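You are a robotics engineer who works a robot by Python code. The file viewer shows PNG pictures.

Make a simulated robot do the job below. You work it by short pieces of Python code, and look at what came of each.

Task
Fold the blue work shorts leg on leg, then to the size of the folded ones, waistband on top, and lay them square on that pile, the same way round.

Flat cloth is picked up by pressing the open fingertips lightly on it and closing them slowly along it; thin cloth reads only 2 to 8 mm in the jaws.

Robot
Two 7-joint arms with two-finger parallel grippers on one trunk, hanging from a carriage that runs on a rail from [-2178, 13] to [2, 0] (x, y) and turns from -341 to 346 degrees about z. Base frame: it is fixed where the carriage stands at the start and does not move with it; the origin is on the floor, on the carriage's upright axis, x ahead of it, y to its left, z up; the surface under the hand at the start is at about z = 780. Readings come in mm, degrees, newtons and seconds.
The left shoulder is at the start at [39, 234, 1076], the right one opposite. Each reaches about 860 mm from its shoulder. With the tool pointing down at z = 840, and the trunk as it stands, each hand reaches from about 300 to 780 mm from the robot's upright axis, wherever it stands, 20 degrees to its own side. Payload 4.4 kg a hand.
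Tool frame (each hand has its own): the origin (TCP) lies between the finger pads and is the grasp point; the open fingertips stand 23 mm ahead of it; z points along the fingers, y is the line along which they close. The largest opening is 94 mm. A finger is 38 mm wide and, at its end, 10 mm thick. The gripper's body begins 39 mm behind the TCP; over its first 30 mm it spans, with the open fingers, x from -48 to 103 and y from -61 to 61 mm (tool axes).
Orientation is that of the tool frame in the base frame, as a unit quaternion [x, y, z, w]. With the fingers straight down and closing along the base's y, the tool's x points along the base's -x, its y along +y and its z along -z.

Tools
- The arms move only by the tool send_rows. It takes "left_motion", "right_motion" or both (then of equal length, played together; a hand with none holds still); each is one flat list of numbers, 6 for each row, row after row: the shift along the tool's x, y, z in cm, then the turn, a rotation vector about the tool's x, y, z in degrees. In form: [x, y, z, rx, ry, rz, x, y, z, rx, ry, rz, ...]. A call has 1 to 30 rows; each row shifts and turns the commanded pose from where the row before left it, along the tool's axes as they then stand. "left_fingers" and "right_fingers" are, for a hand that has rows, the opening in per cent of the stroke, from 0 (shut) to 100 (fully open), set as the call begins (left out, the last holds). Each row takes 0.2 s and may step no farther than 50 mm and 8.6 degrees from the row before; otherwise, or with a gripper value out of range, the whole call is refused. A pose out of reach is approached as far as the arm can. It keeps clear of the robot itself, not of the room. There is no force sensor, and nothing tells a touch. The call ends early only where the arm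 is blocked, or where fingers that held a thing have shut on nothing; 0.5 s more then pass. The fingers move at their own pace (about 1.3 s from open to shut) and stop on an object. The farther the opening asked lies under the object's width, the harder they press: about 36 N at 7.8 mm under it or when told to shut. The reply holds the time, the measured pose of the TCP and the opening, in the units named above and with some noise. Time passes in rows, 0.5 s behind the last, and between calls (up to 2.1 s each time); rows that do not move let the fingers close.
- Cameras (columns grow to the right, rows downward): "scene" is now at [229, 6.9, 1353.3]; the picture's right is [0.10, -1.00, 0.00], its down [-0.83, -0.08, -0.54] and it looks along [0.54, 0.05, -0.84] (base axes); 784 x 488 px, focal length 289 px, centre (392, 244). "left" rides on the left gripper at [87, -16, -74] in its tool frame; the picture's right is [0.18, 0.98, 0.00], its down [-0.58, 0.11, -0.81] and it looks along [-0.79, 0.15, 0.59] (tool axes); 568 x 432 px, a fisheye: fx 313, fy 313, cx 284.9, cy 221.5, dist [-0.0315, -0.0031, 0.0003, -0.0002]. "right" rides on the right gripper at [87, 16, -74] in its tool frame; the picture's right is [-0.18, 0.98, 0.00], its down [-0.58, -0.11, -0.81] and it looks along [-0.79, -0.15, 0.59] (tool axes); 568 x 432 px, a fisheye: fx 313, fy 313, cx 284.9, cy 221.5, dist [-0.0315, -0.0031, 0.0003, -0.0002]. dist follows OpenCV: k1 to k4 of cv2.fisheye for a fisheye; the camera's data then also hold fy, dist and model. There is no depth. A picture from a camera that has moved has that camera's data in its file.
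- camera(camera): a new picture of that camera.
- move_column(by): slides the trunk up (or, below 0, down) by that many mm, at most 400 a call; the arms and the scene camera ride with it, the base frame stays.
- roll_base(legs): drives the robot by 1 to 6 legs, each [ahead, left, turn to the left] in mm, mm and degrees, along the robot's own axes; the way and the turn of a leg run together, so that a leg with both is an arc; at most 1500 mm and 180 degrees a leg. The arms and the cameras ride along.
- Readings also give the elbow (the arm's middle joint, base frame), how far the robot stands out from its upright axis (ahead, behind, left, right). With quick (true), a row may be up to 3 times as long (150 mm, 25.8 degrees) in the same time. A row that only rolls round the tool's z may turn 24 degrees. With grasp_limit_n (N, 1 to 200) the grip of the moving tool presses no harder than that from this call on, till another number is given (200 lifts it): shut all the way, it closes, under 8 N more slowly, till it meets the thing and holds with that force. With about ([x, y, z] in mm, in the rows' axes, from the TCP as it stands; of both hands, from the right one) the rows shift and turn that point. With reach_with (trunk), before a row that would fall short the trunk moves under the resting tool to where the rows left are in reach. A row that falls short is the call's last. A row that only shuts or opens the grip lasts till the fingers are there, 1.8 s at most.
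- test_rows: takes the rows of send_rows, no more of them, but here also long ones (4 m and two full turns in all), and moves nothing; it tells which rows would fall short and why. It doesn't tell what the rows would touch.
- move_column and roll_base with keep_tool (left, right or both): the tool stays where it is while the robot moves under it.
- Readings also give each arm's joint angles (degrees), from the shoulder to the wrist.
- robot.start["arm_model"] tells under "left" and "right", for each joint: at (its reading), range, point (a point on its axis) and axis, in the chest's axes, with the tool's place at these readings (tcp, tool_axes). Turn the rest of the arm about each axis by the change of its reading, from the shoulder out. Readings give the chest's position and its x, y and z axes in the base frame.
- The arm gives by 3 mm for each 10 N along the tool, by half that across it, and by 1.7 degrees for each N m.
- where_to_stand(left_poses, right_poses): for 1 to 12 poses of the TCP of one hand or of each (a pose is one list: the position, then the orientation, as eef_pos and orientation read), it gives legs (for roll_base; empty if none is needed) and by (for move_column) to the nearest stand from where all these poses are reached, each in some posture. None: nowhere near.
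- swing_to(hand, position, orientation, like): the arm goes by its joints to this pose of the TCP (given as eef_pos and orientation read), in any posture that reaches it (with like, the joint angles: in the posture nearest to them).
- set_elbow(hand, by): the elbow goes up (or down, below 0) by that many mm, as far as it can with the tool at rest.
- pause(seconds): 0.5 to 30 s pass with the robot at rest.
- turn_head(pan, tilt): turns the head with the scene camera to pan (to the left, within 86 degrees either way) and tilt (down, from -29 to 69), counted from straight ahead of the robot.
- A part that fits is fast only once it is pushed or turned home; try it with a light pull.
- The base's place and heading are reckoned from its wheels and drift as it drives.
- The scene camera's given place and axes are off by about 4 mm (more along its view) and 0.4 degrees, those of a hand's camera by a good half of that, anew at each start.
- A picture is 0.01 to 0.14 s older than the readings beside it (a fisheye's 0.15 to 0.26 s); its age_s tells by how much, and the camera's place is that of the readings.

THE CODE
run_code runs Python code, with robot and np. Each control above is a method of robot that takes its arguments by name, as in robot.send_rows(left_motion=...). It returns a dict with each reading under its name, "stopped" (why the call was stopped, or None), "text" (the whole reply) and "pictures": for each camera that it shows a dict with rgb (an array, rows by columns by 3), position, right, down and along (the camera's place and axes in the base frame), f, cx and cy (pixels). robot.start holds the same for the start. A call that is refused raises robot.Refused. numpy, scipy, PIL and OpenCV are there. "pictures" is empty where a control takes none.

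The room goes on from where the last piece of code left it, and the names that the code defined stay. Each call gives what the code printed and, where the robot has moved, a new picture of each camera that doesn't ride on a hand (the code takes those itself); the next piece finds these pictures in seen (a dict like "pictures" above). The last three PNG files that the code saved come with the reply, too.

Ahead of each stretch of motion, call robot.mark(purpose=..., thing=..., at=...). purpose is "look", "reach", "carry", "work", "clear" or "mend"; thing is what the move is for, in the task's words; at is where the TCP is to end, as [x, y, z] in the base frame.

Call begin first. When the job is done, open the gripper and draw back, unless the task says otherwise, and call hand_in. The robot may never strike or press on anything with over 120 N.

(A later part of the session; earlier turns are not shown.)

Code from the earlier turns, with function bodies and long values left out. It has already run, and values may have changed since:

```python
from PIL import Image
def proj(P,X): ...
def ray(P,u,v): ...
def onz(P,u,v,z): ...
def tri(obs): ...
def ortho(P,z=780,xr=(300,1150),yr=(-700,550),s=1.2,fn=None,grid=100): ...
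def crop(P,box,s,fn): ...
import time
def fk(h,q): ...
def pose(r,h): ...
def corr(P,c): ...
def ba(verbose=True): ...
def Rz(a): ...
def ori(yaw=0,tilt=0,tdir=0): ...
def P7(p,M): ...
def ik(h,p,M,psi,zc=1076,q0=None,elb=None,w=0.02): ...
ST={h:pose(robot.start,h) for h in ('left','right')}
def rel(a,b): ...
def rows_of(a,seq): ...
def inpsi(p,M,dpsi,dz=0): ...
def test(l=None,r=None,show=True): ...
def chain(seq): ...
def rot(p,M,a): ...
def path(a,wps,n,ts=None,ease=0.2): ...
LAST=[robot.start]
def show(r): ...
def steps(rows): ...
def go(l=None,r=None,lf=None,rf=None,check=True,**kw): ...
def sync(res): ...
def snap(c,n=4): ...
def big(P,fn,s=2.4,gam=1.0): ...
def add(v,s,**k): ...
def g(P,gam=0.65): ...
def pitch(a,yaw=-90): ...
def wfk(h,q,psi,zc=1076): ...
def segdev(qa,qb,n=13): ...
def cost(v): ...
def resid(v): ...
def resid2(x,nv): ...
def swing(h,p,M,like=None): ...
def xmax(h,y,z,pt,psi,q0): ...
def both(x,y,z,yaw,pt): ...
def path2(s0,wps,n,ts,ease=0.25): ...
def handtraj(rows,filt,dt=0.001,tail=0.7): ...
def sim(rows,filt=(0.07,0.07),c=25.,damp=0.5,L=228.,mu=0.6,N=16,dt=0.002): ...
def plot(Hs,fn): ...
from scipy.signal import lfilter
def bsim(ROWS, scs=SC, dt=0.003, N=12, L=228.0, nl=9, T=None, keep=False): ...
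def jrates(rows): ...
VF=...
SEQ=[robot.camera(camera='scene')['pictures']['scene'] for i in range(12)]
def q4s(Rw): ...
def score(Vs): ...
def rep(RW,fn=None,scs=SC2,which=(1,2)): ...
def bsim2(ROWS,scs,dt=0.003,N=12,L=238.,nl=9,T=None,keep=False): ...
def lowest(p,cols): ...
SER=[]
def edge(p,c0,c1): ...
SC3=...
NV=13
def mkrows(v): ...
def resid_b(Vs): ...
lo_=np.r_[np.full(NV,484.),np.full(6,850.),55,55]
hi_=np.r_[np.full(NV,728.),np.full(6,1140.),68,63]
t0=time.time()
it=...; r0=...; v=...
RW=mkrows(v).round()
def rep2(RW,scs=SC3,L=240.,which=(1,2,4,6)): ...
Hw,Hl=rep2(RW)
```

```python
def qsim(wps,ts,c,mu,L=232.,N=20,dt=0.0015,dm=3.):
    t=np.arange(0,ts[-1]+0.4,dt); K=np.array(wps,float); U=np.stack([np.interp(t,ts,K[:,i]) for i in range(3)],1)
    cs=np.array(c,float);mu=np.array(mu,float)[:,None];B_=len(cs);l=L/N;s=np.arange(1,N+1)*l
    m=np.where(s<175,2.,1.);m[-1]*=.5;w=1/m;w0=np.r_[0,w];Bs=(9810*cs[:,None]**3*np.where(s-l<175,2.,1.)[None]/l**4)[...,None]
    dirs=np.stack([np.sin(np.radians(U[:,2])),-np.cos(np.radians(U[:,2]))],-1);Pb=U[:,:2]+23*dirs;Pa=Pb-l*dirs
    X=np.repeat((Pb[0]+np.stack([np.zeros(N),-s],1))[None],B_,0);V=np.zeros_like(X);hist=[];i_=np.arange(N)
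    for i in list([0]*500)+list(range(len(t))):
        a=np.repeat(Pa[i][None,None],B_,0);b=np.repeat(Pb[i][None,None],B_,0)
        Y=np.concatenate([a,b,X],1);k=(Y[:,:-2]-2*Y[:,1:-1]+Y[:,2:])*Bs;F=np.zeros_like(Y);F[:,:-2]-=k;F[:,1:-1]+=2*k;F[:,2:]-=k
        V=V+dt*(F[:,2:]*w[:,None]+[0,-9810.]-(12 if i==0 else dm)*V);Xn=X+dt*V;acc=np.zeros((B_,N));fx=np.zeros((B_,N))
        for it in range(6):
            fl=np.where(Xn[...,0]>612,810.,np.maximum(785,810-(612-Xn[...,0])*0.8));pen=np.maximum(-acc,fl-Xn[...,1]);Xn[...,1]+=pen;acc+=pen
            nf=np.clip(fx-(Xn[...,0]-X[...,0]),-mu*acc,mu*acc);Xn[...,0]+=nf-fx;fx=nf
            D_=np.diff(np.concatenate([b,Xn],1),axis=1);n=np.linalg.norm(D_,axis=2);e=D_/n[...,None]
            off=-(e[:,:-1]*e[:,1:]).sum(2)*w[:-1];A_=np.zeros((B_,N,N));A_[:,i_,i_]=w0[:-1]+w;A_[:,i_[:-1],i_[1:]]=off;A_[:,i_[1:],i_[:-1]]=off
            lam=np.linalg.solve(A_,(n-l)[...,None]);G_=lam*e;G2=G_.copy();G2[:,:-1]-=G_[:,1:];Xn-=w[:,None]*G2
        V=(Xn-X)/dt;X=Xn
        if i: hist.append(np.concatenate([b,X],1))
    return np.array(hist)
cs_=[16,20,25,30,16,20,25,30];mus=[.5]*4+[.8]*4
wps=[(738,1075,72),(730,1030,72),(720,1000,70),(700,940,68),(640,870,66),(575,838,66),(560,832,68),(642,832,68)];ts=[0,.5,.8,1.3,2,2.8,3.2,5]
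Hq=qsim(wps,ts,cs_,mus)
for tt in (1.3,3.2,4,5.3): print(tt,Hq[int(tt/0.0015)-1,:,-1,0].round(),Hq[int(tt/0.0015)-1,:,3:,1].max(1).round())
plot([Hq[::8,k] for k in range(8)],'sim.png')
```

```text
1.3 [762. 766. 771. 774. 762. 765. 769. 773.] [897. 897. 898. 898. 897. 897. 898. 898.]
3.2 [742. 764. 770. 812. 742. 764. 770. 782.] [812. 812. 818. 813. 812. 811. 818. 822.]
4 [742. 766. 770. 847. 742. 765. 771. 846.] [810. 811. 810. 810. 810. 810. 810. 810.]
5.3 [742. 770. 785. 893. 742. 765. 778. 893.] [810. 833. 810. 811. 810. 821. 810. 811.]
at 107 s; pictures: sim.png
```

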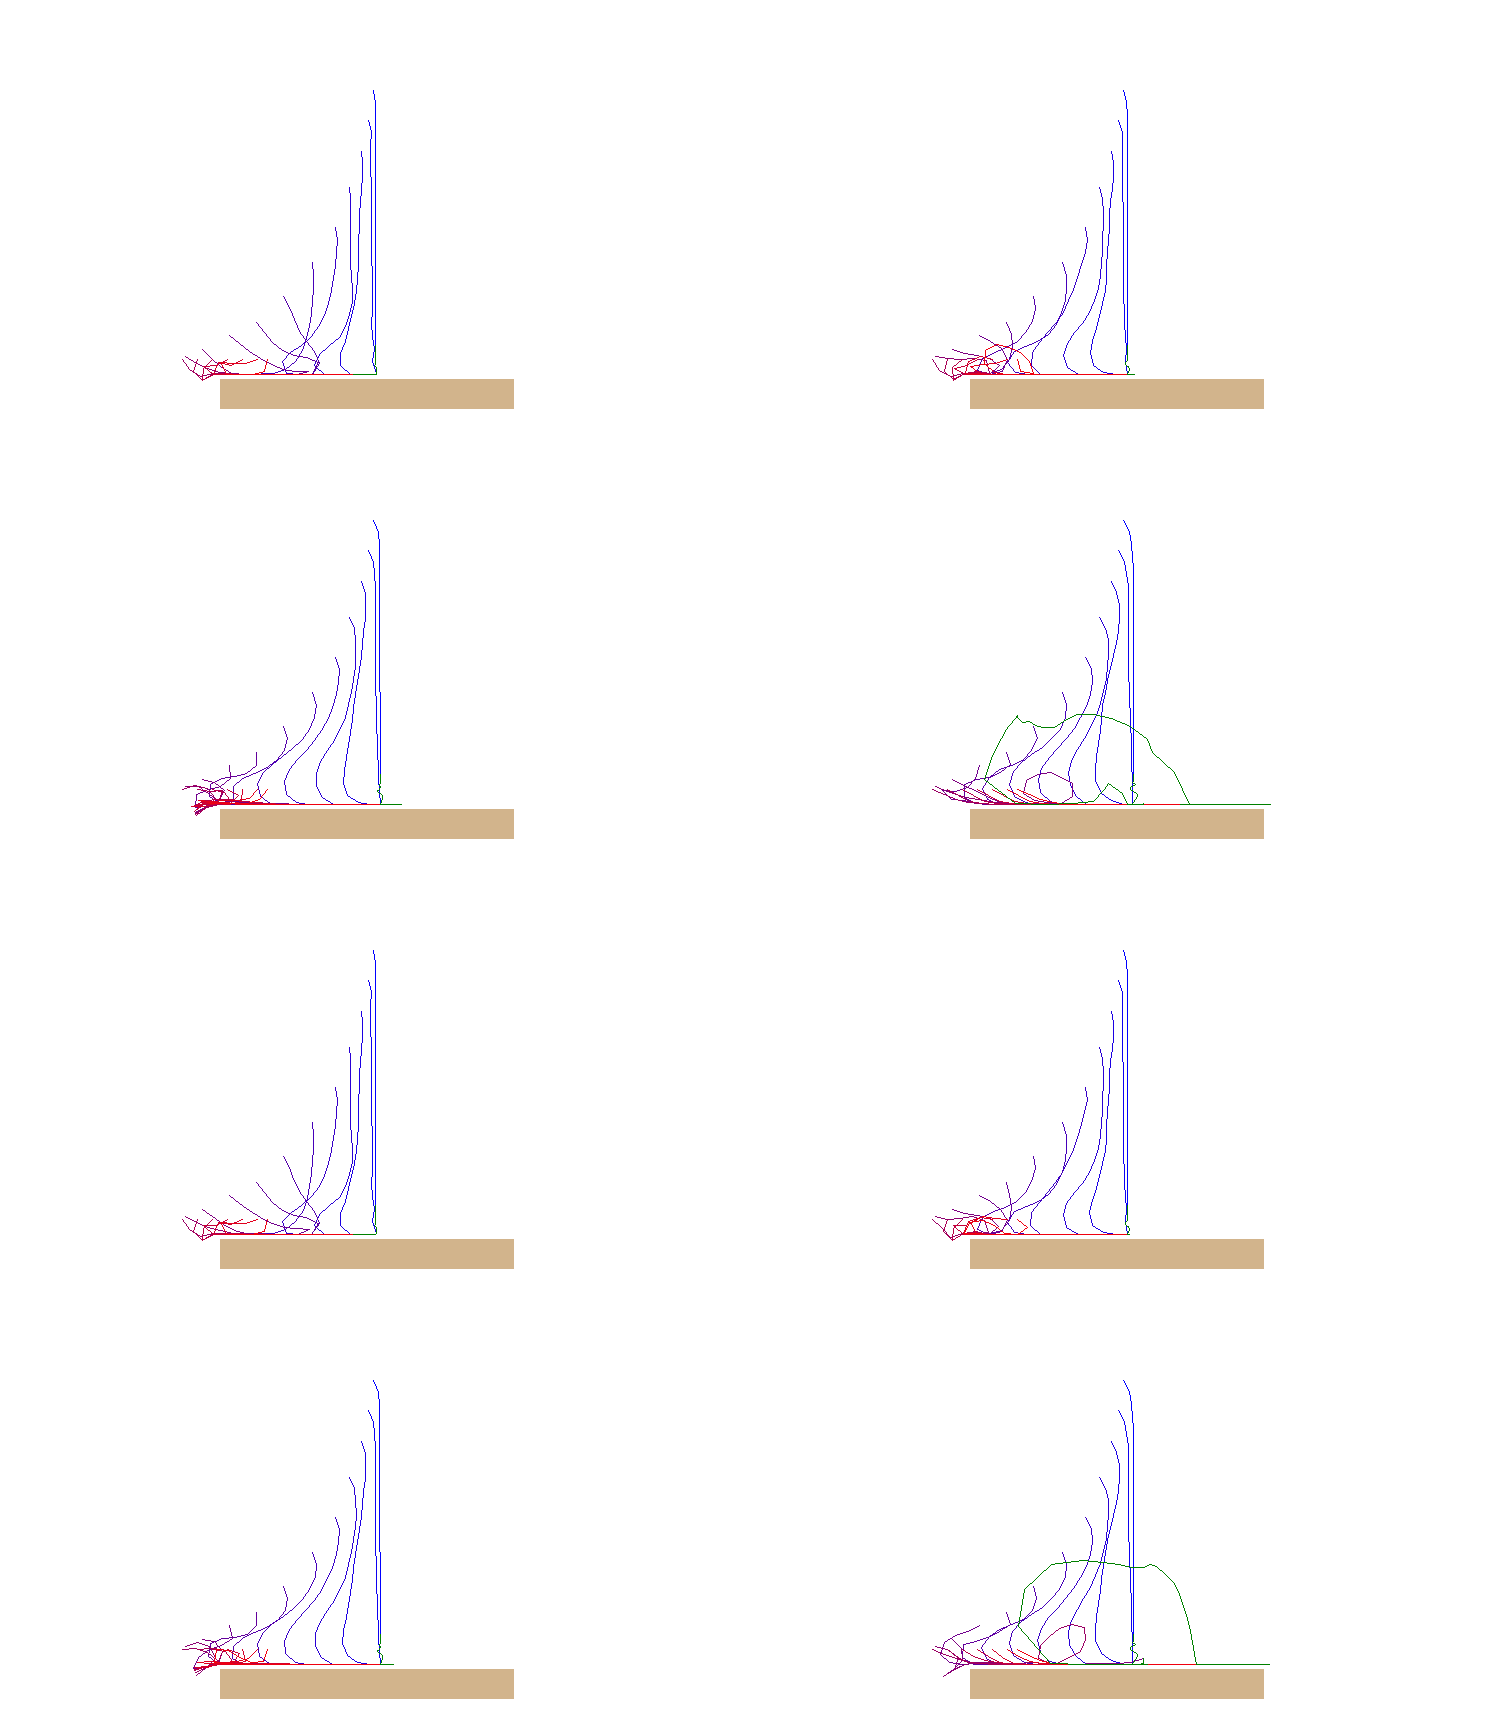

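```python
import inspect
S=snap('scene',4); big(S,'s.png',2.0,0.8)
Lc=snap('left',2); Rc=snap('right',2)
im=Image.new('RGB',(568*2,432)); im.paste(Image.fromarray(Lc['rgb']),(0,0)); im.paste(Image.fromarray(Rc['rgb']),(568,0)); im=im.resize((1704,648)); im.save('h.png')
print(S['position'],S['along'])
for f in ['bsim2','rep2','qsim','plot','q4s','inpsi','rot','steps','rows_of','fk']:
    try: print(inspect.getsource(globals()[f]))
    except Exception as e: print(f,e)
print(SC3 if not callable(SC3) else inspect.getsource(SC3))
```

```text
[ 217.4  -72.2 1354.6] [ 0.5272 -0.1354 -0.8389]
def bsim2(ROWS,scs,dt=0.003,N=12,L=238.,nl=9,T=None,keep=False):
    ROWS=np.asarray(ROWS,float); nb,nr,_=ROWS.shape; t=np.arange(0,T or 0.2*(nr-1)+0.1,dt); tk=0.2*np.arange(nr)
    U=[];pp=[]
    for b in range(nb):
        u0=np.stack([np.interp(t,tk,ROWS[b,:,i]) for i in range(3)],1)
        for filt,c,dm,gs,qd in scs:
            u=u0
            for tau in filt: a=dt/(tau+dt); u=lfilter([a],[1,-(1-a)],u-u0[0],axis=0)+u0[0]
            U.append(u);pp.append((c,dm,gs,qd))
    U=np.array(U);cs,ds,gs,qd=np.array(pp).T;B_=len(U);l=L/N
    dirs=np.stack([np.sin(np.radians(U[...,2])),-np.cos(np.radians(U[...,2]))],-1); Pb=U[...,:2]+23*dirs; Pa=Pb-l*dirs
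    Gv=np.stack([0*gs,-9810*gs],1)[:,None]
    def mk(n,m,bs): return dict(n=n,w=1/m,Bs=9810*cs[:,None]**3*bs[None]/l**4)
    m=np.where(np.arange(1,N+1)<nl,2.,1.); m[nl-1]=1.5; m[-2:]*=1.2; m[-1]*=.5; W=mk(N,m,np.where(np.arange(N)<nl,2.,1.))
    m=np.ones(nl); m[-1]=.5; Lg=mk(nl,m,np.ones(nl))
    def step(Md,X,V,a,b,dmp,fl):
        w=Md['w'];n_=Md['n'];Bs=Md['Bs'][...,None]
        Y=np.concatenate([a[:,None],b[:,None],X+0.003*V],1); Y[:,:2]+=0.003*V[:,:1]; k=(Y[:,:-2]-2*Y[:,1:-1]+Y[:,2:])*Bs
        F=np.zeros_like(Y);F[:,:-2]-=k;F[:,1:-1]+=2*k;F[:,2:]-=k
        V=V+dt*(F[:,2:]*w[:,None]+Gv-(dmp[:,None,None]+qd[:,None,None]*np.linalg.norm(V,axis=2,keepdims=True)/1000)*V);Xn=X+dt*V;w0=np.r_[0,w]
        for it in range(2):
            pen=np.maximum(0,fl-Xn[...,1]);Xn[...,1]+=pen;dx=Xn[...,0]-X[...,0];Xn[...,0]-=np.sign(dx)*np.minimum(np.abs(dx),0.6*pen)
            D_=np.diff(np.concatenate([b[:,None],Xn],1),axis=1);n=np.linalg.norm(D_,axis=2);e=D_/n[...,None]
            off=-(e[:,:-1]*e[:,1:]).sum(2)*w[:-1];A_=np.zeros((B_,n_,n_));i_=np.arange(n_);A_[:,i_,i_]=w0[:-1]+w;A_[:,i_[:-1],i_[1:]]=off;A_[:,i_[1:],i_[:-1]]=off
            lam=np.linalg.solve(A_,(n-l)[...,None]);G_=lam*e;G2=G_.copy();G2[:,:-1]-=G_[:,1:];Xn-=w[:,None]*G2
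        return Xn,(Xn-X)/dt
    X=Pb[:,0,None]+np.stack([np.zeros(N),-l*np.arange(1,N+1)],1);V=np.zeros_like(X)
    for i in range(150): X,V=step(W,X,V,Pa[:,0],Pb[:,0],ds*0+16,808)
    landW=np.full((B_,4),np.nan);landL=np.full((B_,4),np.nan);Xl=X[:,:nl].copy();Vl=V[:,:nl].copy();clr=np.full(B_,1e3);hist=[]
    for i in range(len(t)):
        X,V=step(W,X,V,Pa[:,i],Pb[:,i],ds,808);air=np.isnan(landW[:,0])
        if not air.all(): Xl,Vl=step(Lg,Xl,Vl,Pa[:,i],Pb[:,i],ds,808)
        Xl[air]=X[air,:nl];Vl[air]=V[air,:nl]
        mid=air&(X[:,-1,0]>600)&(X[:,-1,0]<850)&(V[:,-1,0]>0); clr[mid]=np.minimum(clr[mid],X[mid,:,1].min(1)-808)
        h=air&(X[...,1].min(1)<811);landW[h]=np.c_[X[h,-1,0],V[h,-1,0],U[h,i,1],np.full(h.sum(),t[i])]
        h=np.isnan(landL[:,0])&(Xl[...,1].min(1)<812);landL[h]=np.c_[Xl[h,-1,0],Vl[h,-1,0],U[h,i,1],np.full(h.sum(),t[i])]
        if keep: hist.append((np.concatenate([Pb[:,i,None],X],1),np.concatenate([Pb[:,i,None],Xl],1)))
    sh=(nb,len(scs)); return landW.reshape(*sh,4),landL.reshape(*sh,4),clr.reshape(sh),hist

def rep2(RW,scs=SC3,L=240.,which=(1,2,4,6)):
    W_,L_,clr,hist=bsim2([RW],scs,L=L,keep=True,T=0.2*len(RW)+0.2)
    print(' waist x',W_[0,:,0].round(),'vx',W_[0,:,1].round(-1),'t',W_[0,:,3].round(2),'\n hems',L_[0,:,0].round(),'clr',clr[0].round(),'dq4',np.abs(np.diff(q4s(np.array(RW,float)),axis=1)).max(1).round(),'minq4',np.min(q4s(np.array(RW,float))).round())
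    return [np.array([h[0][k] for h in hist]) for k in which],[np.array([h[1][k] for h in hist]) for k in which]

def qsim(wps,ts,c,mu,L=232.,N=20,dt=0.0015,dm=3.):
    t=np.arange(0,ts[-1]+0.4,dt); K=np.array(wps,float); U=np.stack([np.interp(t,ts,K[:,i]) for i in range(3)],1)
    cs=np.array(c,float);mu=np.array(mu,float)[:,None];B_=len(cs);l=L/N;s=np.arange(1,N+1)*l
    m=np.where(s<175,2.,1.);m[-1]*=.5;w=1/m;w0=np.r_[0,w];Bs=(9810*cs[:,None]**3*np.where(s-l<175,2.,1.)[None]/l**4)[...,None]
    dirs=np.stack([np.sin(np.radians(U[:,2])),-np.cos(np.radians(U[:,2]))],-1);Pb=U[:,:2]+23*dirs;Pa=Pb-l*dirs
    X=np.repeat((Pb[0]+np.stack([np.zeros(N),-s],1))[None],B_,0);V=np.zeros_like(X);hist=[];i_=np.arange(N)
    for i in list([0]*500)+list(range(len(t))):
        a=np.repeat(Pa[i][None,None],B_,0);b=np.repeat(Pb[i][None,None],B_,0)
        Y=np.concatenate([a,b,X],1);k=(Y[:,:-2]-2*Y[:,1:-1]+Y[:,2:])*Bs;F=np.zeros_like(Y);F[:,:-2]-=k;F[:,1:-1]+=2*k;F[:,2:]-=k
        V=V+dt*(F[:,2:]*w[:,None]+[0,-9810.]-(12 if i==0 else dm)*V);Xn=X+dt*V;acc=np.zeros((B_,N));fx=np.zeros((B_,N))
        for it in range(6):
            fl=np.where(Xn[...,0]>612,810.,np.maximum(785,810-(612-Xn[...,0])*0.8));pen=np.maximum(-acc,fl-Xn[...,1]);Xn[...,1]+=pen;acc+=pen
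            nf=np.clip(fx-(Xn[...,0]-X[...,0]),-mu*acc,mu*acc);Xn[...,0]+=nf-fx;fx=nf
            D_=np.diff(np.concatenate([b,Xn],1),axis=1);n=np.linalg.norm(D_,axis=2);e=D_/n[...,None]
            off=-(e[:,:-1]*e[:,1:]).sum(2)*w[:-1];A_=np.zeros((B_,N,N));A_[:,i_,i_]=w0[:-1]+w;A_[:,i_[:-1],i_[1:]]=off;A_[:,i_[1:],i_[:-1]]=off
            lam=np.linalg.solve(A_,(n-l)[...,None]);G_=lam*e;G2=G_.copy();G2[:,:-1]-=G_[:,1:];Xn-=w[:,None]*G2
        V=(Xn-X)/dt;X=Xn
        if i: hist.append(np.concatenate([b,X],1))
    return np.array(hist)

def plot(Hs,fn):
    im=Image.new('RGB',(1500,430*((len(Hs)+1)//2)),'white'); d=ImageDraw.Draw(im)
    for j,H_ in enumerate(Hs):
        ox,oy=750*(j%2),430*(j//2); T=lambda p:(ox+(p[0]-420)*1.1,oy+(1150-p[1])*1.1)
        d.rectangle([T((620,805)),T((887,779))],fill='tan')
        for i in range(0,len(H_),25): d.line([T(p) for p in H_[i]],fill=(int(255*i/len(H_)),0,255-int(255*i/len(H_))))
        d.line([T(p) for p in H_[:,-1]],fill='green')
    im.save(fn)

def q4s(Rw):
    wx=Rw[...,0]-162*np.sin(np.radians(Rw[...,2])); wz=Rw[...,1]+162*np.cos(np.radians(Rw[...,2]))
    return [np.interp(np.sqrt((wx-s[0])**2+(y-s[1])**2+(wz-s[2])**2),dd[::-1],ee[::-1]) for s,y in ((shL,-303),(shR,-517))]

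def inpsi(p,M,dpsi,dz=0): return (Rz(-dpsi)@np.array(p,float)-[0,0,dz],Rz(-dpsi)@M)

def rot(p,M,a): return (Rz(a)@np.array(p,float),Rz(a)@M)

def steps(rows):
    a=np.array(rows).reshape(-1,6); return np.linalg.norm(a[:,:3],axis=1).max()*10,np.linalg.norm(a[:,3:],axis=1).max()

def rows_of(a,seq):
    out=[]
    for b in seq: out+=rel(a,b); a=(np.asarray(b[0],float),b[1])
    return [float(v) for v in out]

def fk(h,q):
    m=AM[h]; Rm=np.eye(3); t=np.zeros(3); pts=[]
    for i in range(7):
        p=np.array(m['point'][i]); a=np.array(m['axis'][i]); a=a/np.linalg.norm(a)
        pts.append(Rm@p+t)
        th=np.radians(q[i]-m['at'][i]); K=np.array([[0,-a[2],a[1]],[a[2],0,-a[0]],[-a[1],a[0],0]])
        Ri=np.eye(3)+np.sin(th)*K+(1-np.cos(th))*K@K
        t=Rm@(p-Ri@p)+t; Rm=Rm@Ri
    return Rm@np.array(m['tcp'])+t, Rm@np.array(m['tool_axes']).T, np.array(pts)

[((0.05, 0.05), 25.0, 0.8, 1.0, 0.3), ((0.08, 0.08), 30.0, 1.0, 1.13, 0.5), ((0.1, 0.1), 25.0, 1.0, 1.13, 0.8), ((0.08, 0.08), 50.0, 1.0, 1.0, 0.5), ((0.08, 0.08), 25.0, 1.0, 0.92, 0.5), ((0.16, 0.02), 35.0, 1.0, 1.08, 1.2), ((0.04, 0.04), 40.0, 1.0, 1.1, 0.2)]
at 107 s; pictures: s.png, h.png
```

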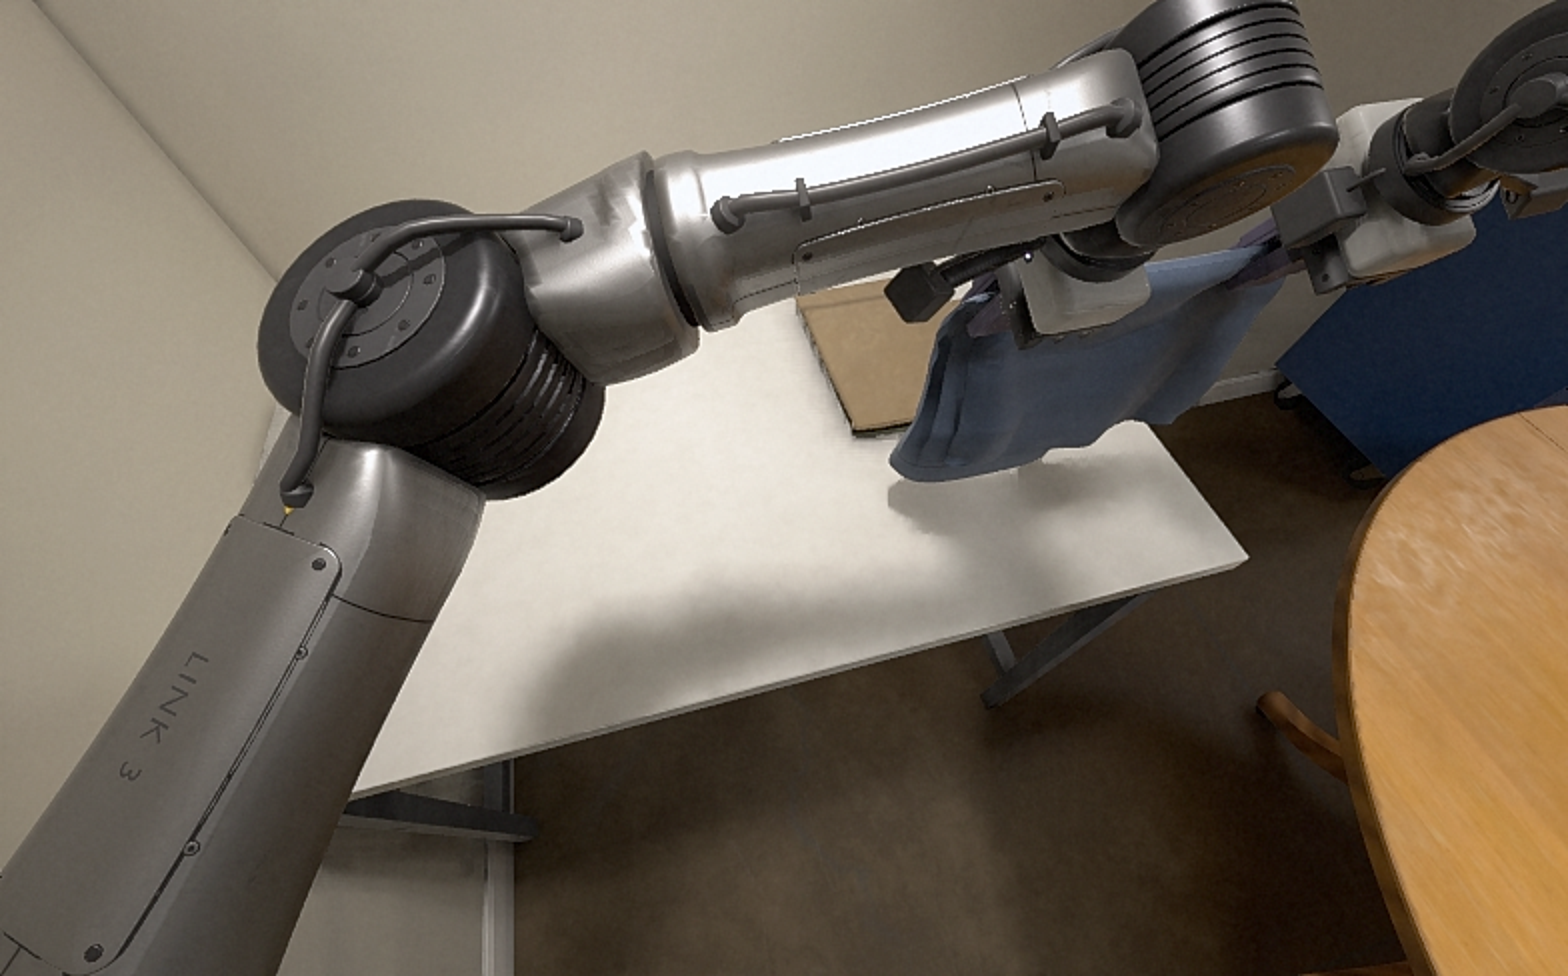

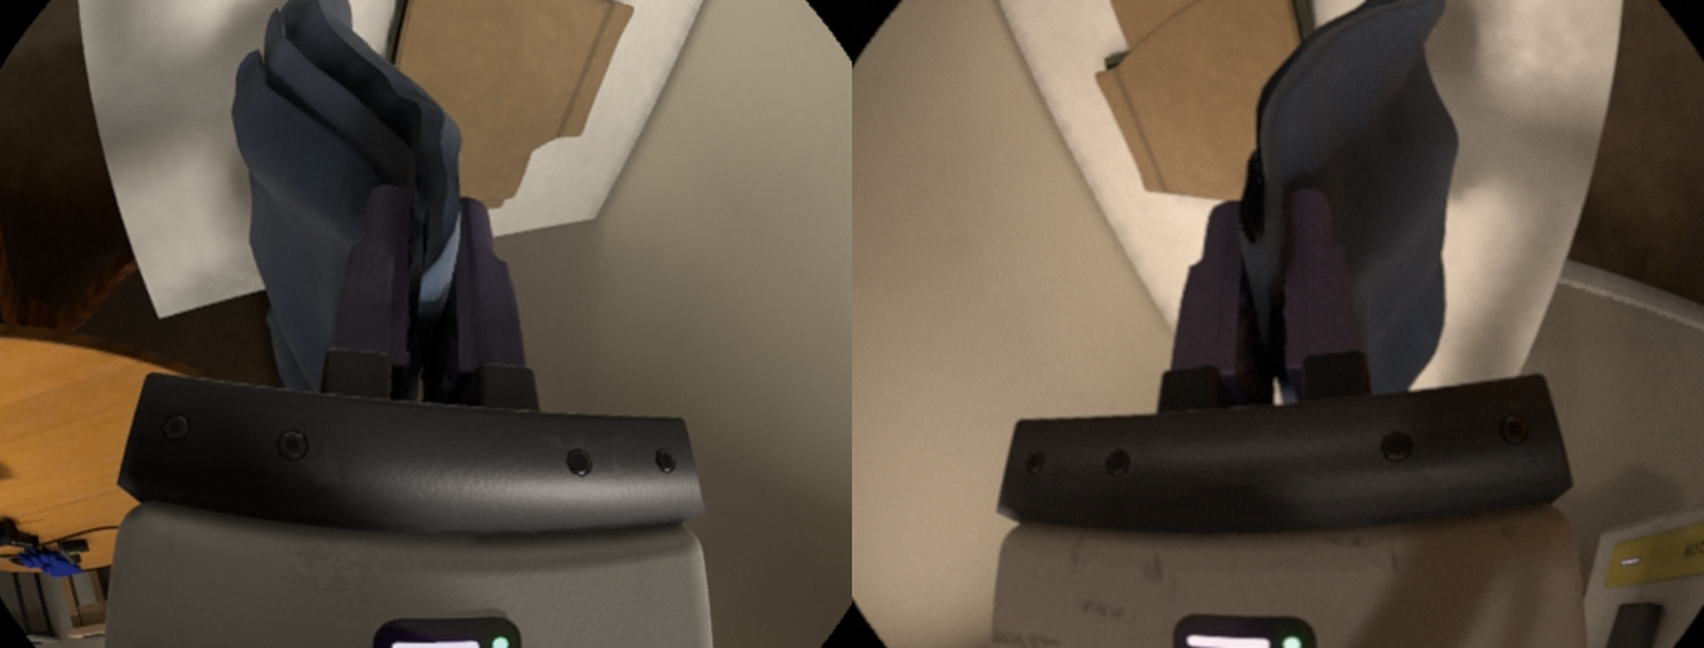

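```python
print(VF)
import os; print(os.cpu_count())
try:
    import numba; print('numba',numba.__version__)
except Exception as e: print(e)
import shutil; print(shutil.which('gcc'),shutil.which('cc'))
```

```text
[(540, 1088, 35), (480, 1090, 25), (604, 1113, 47), (726, 1083, 69), (726, 1008, 69), (714, 882, 63), (695, 853, 59), (678, 843, 57), (662, 838, 56)]
2
No module named 'numba'
None None
at 107 s; pictures: none, as the robot has not moved
```

```python
SC4=[((0.05,0.05),25.,0.8,1.0,0.3),((0.08,0.08),30.,1.0,1.13,0.5),((0.1,0.1),25.,1.0,1.13,0.8),((0.08,0.08),50.,1.0,1.0,0.5),((0.08,0.08),30.,0.3,1.0,3.),((0.1,0.1),30.,0.3,1.13,3.),((0.16,0.02),35.,1.0,1.08,1.2)]
t0=time.time()
print('VF nominal'); _=rep2(np.array(VF,float),SC4)
VFs=np.array(VF,float); 
# slowed: rows 2,3 take 0.3 / 0.4 s
def retime(Rw,durs):
    tk=np.r_[0,np.cumsum(durs)]; t=np.arange(0,tk[-1]+0.19,0.2); return np.stack([np.interp(t,tk,Rw[:,i]) for i in range(3)],1)
print('VF slowed'); _=rep2(retime(VFs,[.2,.3,.4,.2,.2,.2,.2,.2]),SC4)
print('RW'); _=rep2(RW,SC4)
print(time.time()-t0)
psi=-19.9; qL=np.array(LAST[-1]['left_joint angles']); qR=np.array(LAST[-1]['right_joint angles'])
jrates([tuple(r) for r in RW])
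```

```text
VF nominal
 waist x [764. 900. 776. 923. 720. 739. 771.] vx [1970.  170. 1120. -100. 1120. 1000. 1130.] t [0.76 0.96 0.85 1.   0.81 0.83 0.82] 
 hems [856. 847. 824. 863. 831. 816. 823.] clr [ 3.  7.  3. 12.  3.  2.  3.] dq4 [23. 29.] minq4 29.0
VF slowed
 waist x [834. 793. 781. 809. 803. 775. 781.] vx [-140. -270. -130. -310.   60.  -50. -140.] t [1.1  1.11 1.12 1.12 1.11 1.12 1.1 ] 
 hems [759. 743. 742. 772. 766. 751. 752.] clr [ 9. 22. 13. 35.  3.  7. 14.] dq4 [10. 15.] minq4 32.0
RW
 waist x [938. 897. 875. 915. 835. 845. 868.] vx [-280. -310. -120. -130.  610.  180.  -30.] t [2.39 2.36 2.36 2.39 2.28 2.32 2.32] 
 hems [875. 832. 817. 851. 822. 805. 818.] clr [22. 43. 38. 44.  3.  3. 31.] dq4 [11. 15.] minq4 30.0
0.8393752574920654
(np.float64(549.0), np.float64(1112.0), np.float64(37.0)) L [107.  -6. -87.  62.  67. -97.  -5.] 8.0 0.0 R [ 123.   41. -120.   76.  -72.   54.  101.] 10.0 0.0
(np.float64(620.0), np.float64(1122.0), np.float64(49.0)) L [107.  -7. -93.  53.  58. -87. -11.] 10.0 0.0 R [ 116.   35. -116.   64.  -72.   42.   98.] 12.0 0.0
(np.float64(584.0), np.float64(1126.0), np.float64(42.0)) L [108.  -7. -89.  57.  64. -93. -10.] 6.0 0.0 R [ 120.   37. -117.   69.  -71.   50.   99.] 8.0 0.0
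(np.float64(543.0), np.float64(1126.0), np.float64(36.0)) L [108.  -7. -86.  62.  69. -98.  -6.] 5.0 0.0 R [ 124.   41. -119.   75.  -71.   56.  100.] 6.0 0.0
(np.float64(619.0), np.float64(1126.0), np.float64(49.0)) L [108.  -8. -93.  53.  59. -87. -11.] 11.0 0.0 R [ 117.   35. -116.   64.  -72.   43.   97.] 14.0 0.0
(np.float64(684.0), np.float64(1126.0), np.float64(61.0)) L [106. -10. -99.  42.  50. -76. -13.] 12.0 0.0 R [ 109.   28. -110.   50.  -70.   31.   91.] 14.0 0.0
(np.float64(619.0), np.float64(1126.0), np.float64(49.0)) L [108.  -8. -93.  53.  59. -87. -11.] 11.0 0.0 R [ 117.   35. -116.   64.  -72.   43.   97.] 14.0 0.0
(np.float64(601.0), np.float64(1140.0), np.float64(45.0)) L [109.  -8. -91.  53.  63. -90. -12.] 4.0 0.0 R [ 119.   35. -116.   65.  -70.   48.   97.] 6.0 0.0
(np.float64(679.0), np.float64(1127.0), np.float64(60.0)) L [106. -10. -99.  43.  51. -76. -13.] 14.0 0.0 R [ 110.   28. -111.   51.  -70.   32.   91.] 16.0 0.0
(np.float64(728.0), np.float64(1098.0), np.float64(69.0)) L [ 101.  -14. -104.   31.   44.  -65.  -11.] 12.0 0.0 R [ 100.   21. -102.   36.  -66.   24.   78.] 15.0 0.1
(np.float64(728.0), np.float64(1011.0), np.float64(70.0)) L [  95.  -12. -109.   35.   37.  -64.   -1.] 10.0 0.0 R [  93.   23. -103.   40.  -67.   15.   78.] 9.0 0.0
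(np.float64(713.0), np.float64(883.0), np.float64(63.0)) L [  84.  -15. -110.   30.   37.  -60.    2.] 11.0 0.0 R [  83.   22. -102.   37.  -66.   14.   72.] 10.0 0.0
(np.float64(696.0), np.float64(854.0), np.float64(60.0)) L [  82.  -14. -110.   34.   37.  -62.    4.] 4.0 0.0 R [  84.   24. -108.   42.  -68.   12.   79.] 7.0 0.1
(np.float64(682.0), np.float64(848.0), np.float64(58.0)) L [  83.  -12. -110.   39.   38.  -65.    5.] 5.0 0.0 R [  87.   26. -116.   47.  -71.   11.   87.] 8.0 0.1
(np.float64(664.0), np.float64(843.0), np.float64(56.0)) L [  83.  -11. -109.   45.   39.  -68.    6.] 6.0 0.0 R [  91.   27. -125.   53.  -72.    8.   96.] 10.0 0.1
at 107 s; pictures: none, as the robot has not moved
```

```python
def mk7(v,n):
    # n free x rows, then 696,682 ; z: ramp then 7 free
    x=np.r_[484,v[:n],690]
    nz=7
    zf=v[n:n+nz]
    z=np.r_[np.interp(np.arange(n+1-nz),[0,3,99],[1100,1130,1130]),zf,850]
    pt=np.interp(x,[400,484,600,726],[12,26,45,69]); 
    pt[-4:]=[v[n+nz],v[n+nz+1],v[n+nz+2],59]
    return np.c_[x,z,pt]
def res7(Vs,n,scs):
    Rw=np.array([mk7(v,n) for v in Vs]); W_,L_,clr,_=bsim2(Rw,scs,L=240.,T=0.2*(n+1)+0.05)
    W_=np.nan_to_num(W_,nan=700);L_=np.nan_to_num(L_,nan=700)
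    d=np.diff(Rw,axis=1);st=np.linalg.norm(d[...,:2],axis=2)
    o=[0.5*np.maximum(0,925-W_[...,0]),0.6*np.maximum(0,865-L_[...,0]),np.maximum(0,W_[...,1]-100)/25,0.6*np.maximum(0,30-clr),
       2*np.maximum(0,st-124),2*np.maximum(0,np.abs(d[...,0])-82),8*np.maximum(0,np.abs(d[...,2])-13),0.02*np.diff(d[...,0],axis=1),0.04*np.diff(d[...,1],axis=1),
       2*np.maximum(0,Rw[...,1]-1175),2*np.maximum(0,852-Rw[:,:-1,1]),5*np.maximum(0,Rw[...,2]-np.interp(Rw[...,1],[850,885,1000],[60,63,72]))]
    for q in q4s(Rw): o+=[8*np.maximum(0,np.abs(np.diff(q,axis=1))-14),8*np.maximum(0,30-q)]
    return np.concatenate(o,1)
def opt7(v,n,scs,iters=8,h=4.):
    lam=0.05
    for it in range(iters):
        hh=np.r_[np.full(len(v)-3,h),np.full(3,h/4)]
        Rr_=res7(np.vstack([v,v+np.diag(hh)]),n,scs); r0=Rr_[0]; Jm=((Rr_[1:]-r0)/hh[:,None]).T
        cand=[v-np.linalg.solve(Jm.T@Jm+l_*np.eye(len(v)),Jm.T@r0)*s_ for l_ in (0.02,0.1,0.5,2,10) for s_ in (1,0.4)]
        cs_=(res7(np.array(cand),n,scs)**2).sum(1); k=cs_.argmin()
        if cs_[k]<(r0**2).sum(): v=cand[k]
        else: h=-h*0.7
    return v,min(cs_[k],(r0**2).sum())
t0=time.time()
n=17
v=np.r_[[549,620,570,510,575,655,600,545,615,684,619,601,679,728,728,713,696],[1130,1140,1140,1120,1030,910,856],[70,63,60]].astype(float)
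print(mk7(v,n).round().T); _=rep2(mk7(v,n),SC4)
v7,c7=opt7(v,n,SC4,iters=6); print(c7,time.time()-t0)
print(mk7(v7,n).round().T); _=rep2(mk7(v7,n),SC4)
```

```text
[[ 484.  549.  620.  570.  510.  575.  655.  600.  545.  615.  684.  619.  601.  679.  728.  728.  713.  696.  690.]
 [1100. 1110. 1120. 1130. 1130. 1130. 1130. 1130. 1130. 1130. 1130. 1130. 1140. 1140. 1120. 1030.  910.  856.  850.]
 [  26.   37.   49.   40.   30.   41.   55.   45.   36.   48.   61.   49.   45.   60.   69.   70.   63.   60.   59.]]
 waist x [932. 893. 873. 912. 861. 849. 867.] vx [-320. -520. -350. -410.  220.  -70. -230.] t [3.22 3.19 3.2  3.22 3.15 3.17 3.16] 
 hems [867. 820. 806. 841. 820. 796. 808.] clr [28. 53. 53. 54. 14.  9. 52.] dq4 [13. 16.] minq4 28.0
6294.430917905283 14.563469886779785
[[ 484.  545.  623.  587.  511.  577.  654.  604.  531.  612.  682.  615.  588.  668.  732.  741.  722.  697.  690.]
 [1100. 1110. 1120. 1130. 1130. 1130. 1130. 1130. 1130. 1130. 1130. 1135. 1160. 1155. 1080. 1044.  915.  855.  850.]
 [  26.   36.   49.   43.   30.   41.   55.   46.   34.   47.   61.   48.   43.   58.   69.   74.   65.   60.   59.]]
 waist x [951. 911. 891. 929. 872. 859. 883.] vx [-400. -400. -270. -440.  330.   70. -120.] t [3.27 3.21 3.22 3.26 3.16 3.17 3.18] 
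 hems [882. 843. 826. 859. 843. 815. 827.] clr [12. 36. 37. 36. 12. 18. 36.] dq4 [11. 16.] minq4 30.0
at 107 s; pictures: none, as the robot has not moved
```

```python
src=inspect.getsource(bsim2).replace('def bsim2','def bsim3').replace("        u0=np.stack([np.interp(t,tk,ROWS[b,:,i]) for i in range(3)],1)\n        for filt,c,dm,gs,qd in scs:\n","        jm=np.maximum(np.abs(np.diff(q4s(ROWS[b]),axis=1)).max(0),np.abs(np.diff(ROWS[b,:,2]))*0.95)\n        for filt,c,dm,gs,qd,lim in scs:\n            tk=np.r_[0,np.cumsum(0.2*np.maximum(1,jm/lim))]; u0=np.stack([np.interp(t,tk,ROWS[b,:,i]) for i in range(3)],1)\n")
exec(src)
SC5=[((0.05,0.05),25.,0.8,1.0,0.3,30),((0.08,0.08),30.,1.0,1.13,0.5,30),((0.1,0.1),25.,1.0,1.13,0.8,12),((0.08,0.08),50.,1.0,1.0,0.5,12),((0.08,0.08),30.,0.3,1.0,3.,30),((0.08,0.08),30.,0.4,1.13,2.5,12),((0.16,0.02),35.,1.0,1.08,1.2,30),((0.08,0.08),25.,1.0,0.92,0.5,30),((0.08,0.08),30.,1.0,0.92,1.0,12)]
def rep3(Rw,scs=SC5,which=(0,1,2,4,7,8)):
    W_,L_,clr,hist=bsim3([Rw],scs,L=240.,keep=True,T=0.2*len(Rw)+0.4)
    print(' waist x',W_[0,:,0].round(),'vx',W_[0,:,1].round(-1),'t',W_[0,:,3].round(2),'\n hems',L_[0,:,0].round(),'clr',clr[0].round(),'\n dq4',np.abs(np.diff(q4s(Rw),axis=1)).max(0).round(),'minq4',np.min(q4s(Rw)).round())
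    return [np.array([h[0][k] for h in hist]) for k in which],[np.array([h[1][k] for h in hist]) for k in which]
def res7(Vs,n,scs):
    Rw=np.array([mk7(v,n) for v in Vs]); W_,L_,clr,_=bsim3(Rw,scs,L=240.,T=0.2*(n+1)+0.35)
    W_=np.nan_to_num(W_,nan=700);L_=np.nan_to_num(L_,nan=700)
    d=np.diff(Rw,axis=1);st=np.linalg.norm(d[...,:2],axis=2)
    o=[0.5*np.maximum(0,915-W_[...,0]),0.6*np.maximum(0,860-L_[...,0]),np.maximum(0,W_[...,1]-100)/25,0.6*np.maximum(0,30-clr),
       2*np.maximum(0,st-124),2*np.maximum(0,np.abs(d[...,0])-84),8*np.maximum(0,np.abs(d[...,2])-12.5),0.02*np.diff(d[...,0],axis=1),0.04*np.diff(d[...,1],axis=1),
       2*np.maximum(0,Rw[...,1]-1175),2*np.maximum(0,856-Rw[:,:-1,1]),5*np.maximum(0,Rw[...,2]-np.interp(Rw[...,1],[850,885,1000],[60,63,72]))]
    for q in q4s(Rw): o+=[10*np.maximum(0,np.abs(np.diff(q,axis=1))-13),8*np.maximum(0,29-q)]
    return np.concatenate(o,1)
t0=time.time()
_=rep3(mk7(v7,n))
v8,c8=opt7(v7,n,SC5,iters=10); print(c8,time.time()-t0)
print(mk7(v8,n).round().T); Hw,Hl=rep3(mk7(v8,n))
plot([h[int(2.6/0.003):] for h in Hw],'p.png')
```

```text
waist x [951. 911. 801. 845. 872. 812. 883. 933. 888.] vx [-400. -400. -440. -630.  330. -240. -120.  -50. -160.] t [3.27 3.21 3.37 3.38 3.16 3.34 3.18 3.26 3.42] 
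 hems [882. 843. 747. 766. 843. 767. 827. 873. 832.] clr [12. 36. 53. 55. 12. 36. 36.  9. 42.] 
 dq4 [ 9. 12.  4. 10.  9. 13.  9. 10. 11. 15. 14.  1. 15. 16.  1.  2.  6.  2.] minq4 30.0
4924.031923128981 29.05587148666382
[[ 484.  548.  621.  586.  510.  581.  650.  604.  534.  608.  670.  617.  593.  660.  724.  741.  722.  697.  690.]
 [1100. 1110. 1120. 1130. 1130. 1130. 1130. 1130. 1130. 1130. 1130. 1136. 1165. 1158. 1076. 1051.  922.  855.  850.]
 [  26.   36.   49.   43.   30.   42.   54.   46.   34.   46.   58.   48.   44.   56.   69.   73.   61.   60.   59.]]
 waist x [949. 902. 880. 924. 862. 869. 874. 930. 910.] vx [-420. -350. -220. -370.  400.   30.  -70.  -20.  170.] t [3.28 3.21 3.22 3.27 3.15 3.17 3.18 3.27 3.23] 
 hems [879. 836. 817. 853. 841. 824. 824. 870. 864.] clr [13. 34. 36. 35.  9. 25. 34. 11. 14.] 
 dq4 [ 9. 11.  4. 10.  9. 11.  8. 10. 10. 13. 11.  1. 12. 12.  7.  1.  8.  2.] minq4 28.0
at 107 s; pictures: p.png
```

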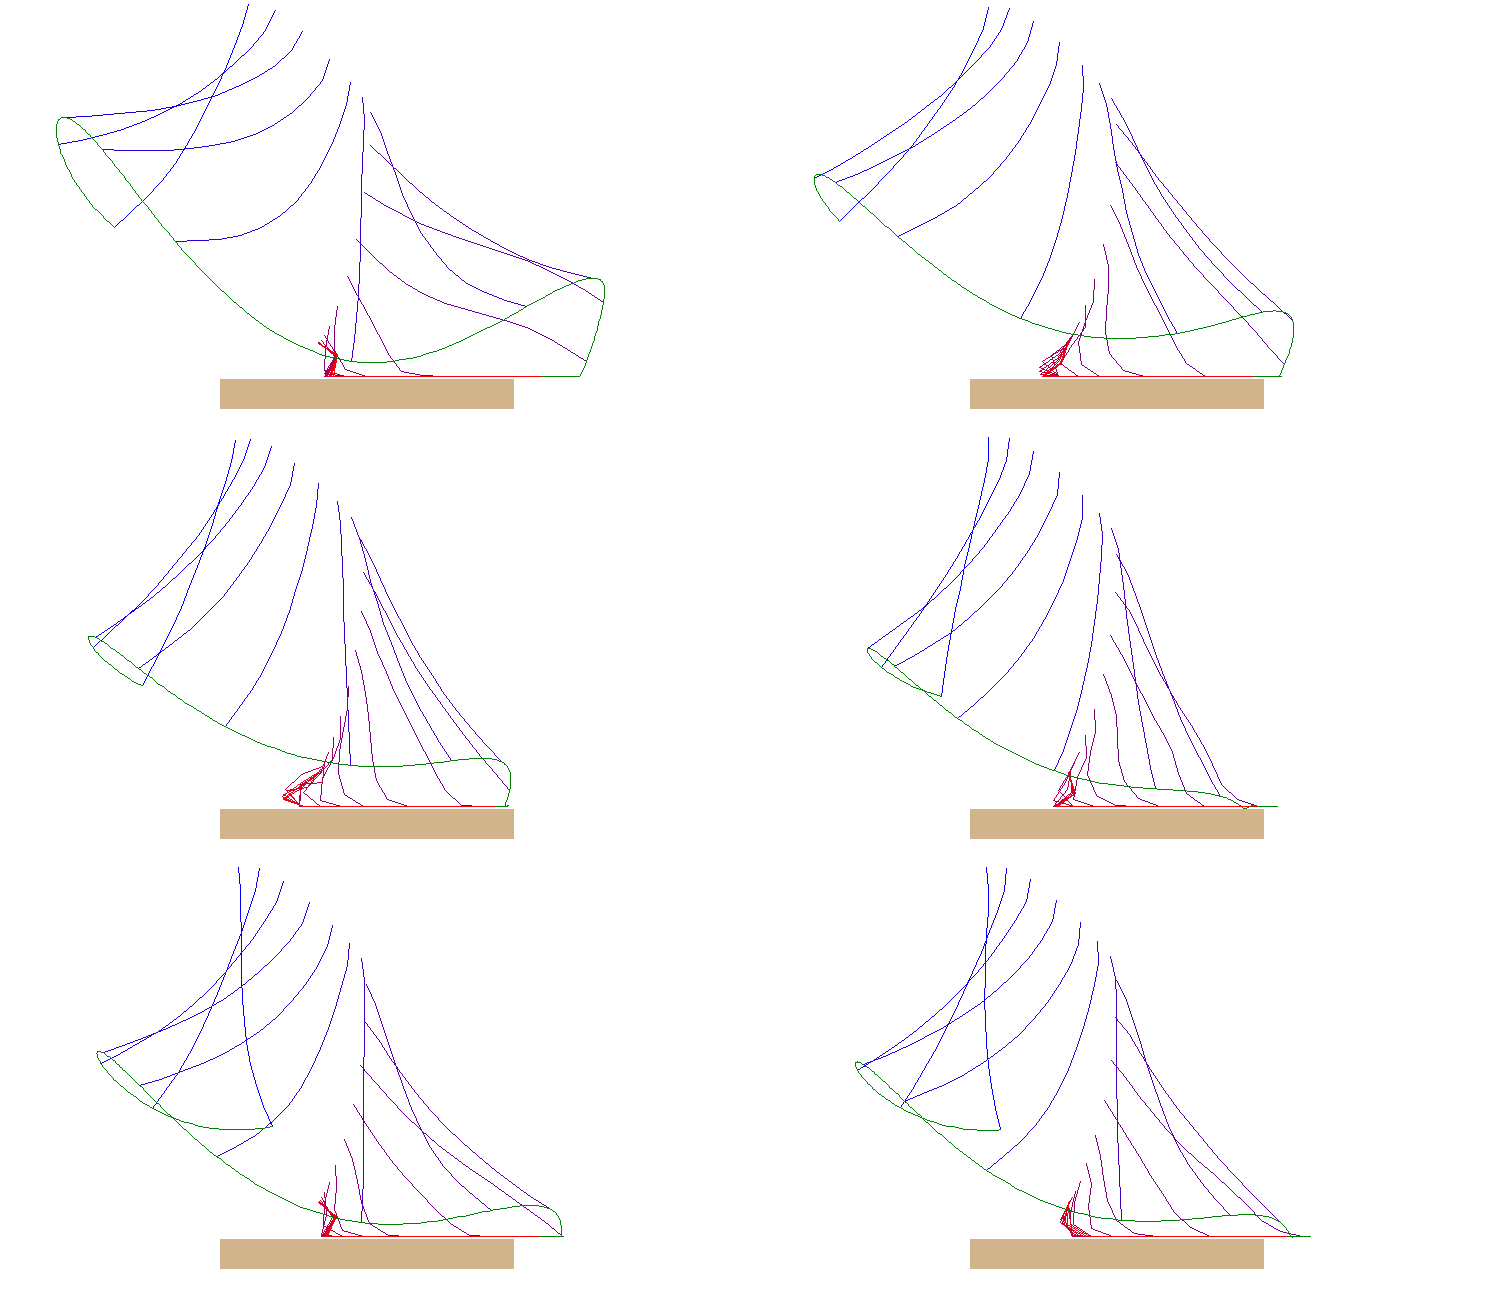

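```python
R8=mk7(v8,n).round()
def jr(rows,pr=True):
    ql,qr=qL,qR; out=[]
    for x,z,pt in rows[1:]:
        (pl,Ml),(pr_,Mr)=both(x,-410,z,-0.5,pt)
        a,e1,_,_=ik('left',pl+[1.3,0,0],Ml,psi,zc=1078,q0=ql,w=0.05); b,e2,_,_=ik('right',pr_+[1.3,0,0],Mr,psi,zc=1078,q0=qr,w=0.05)
        if pr: print(int(x),int(z),int(pt),'L',(a-ql).round().astype(int),'R',(b-qr).round().astype(int),'q4',round(a[3]),round(b[3]),'q6r',round(b[5]))
        out.append(np.r_[a-ql,b-qr]); ql,qr=a,b
    return np.array(out)
_=jr(R8)
P_=[both(x,-410,z,-0.5,pt) for x,z,pt in R8[1:]]
l=[p[0] for p in P_]; r=[p[1] for p in P_]
print(steps(rows_of(ST['left'],l)))
print(robot.test_rows(left_motion=rows_of(ST['left'],l),right_motion=rows_of(ST['right'],r))['text'])
try: print(robot.test_rows(left_motion=rows_of(ST['left'],l),right_motion=rows_of(ST['right'],r),quick=True)['text'])
except Exception as e: print('E',e)
```

```text
548 1110 36 L [ 1  0 -5 -7 -7  6 -7] R [-5 -5  3 -9 -1 -9 -2] q4 62 75 q6r 54
621 1120 49 L [ 0 -1 -6 -9 -9 10 -5] R [ -7  -6   4 -12  -1 -12  -3] q4 53 64 q6r 42
586 1130 43 L [ 1  0  3  3  5 -5  1] R [ 4  3 -1  5  1  7  1] q4 57 69 q6r 49
510 1130 30 L [ 0  0  6  7 11 -9  6] R [ 7  6 -3 10  2 14  2] q4 64 79 q6r 63
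581 1130 42 L [ 0  0 -6 -7 -9  9 -6] R [ -6  -5   3  -9  -2 -13  -2] q4 57 69 q6r 50
650 1130 54 L [-1 -2 -6 -9 -9 11 -4] R [ -7  -7   4 -12   0 -12  -4] q4 48 57 q6r 38
604 1130 46 L [ 1  1  4  7  6 -7  2] R [ 5  5 -3  9  0  8  3] q4 54 66 q6r 46
534 1130 34 L [ 0  1  6  7 10 -9  5] R [ 7  6 -3 10  2 13  2] q4 62 76 q6r 59
608 1130 46 L [ 0 -1 -6 -8 -9 10 -6] R [ -7  -6   3 -11  -1 -12  -3] q4 53 65 q6r 46
670 1130 58 L [-1 -2 -6 -9 -9 11 -2] R [ -7  -6   4 -12   0 -12  -5] q4 44 53 q6r 34
617 1136 48 L [ 2  2  5  8  8 -9  1] R [ 6  5 -4 10  0 10  4] q4 52 63 q6r 45
593 1165 44 L [ 3 -1  3 -1  4 -4 -2] R [ 4  1  0  1  2  7 -1] q4 51 64 q6r 52
660 1158 56 L [-2 -2 -6 -9 -9 11 -3] R [ -8  -6   4 -12   0 -13  -5] q4 42 52 q6r 39
724 1076 69 L [ -9  -2 -10  -7 -14  14   9] R [-14  -6   7 -12   1 -19 -10] q4 35 40 q6r 21
741 1051 73 L [-3 -2 -3 -6 -4  5  3] R [ -6  -3   8  -7   3  -3 -11] q4 29 33 q6r 18
722 922 61 L [-9  0  1  0  3  1  1] R [-7  0 -5  1 -1  2  3] q4 29 34 q6r 20
697 855 60 L [-5  1 -3  5 -4 -1  8] R [-3  4 -6  7 -2 -7  6] q4 34 41 q6r 12
690 850 59 L [ 0  1  0  2  0 -1  1] R [ 1  1 -4  3 -1 -1  4] q4 36 44 q6r 12
(np.float64(130.39171752837677), np.float64(13.000000000000005))
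every row is in reach
every row is in reach
at 107 s; pictures: scene
```

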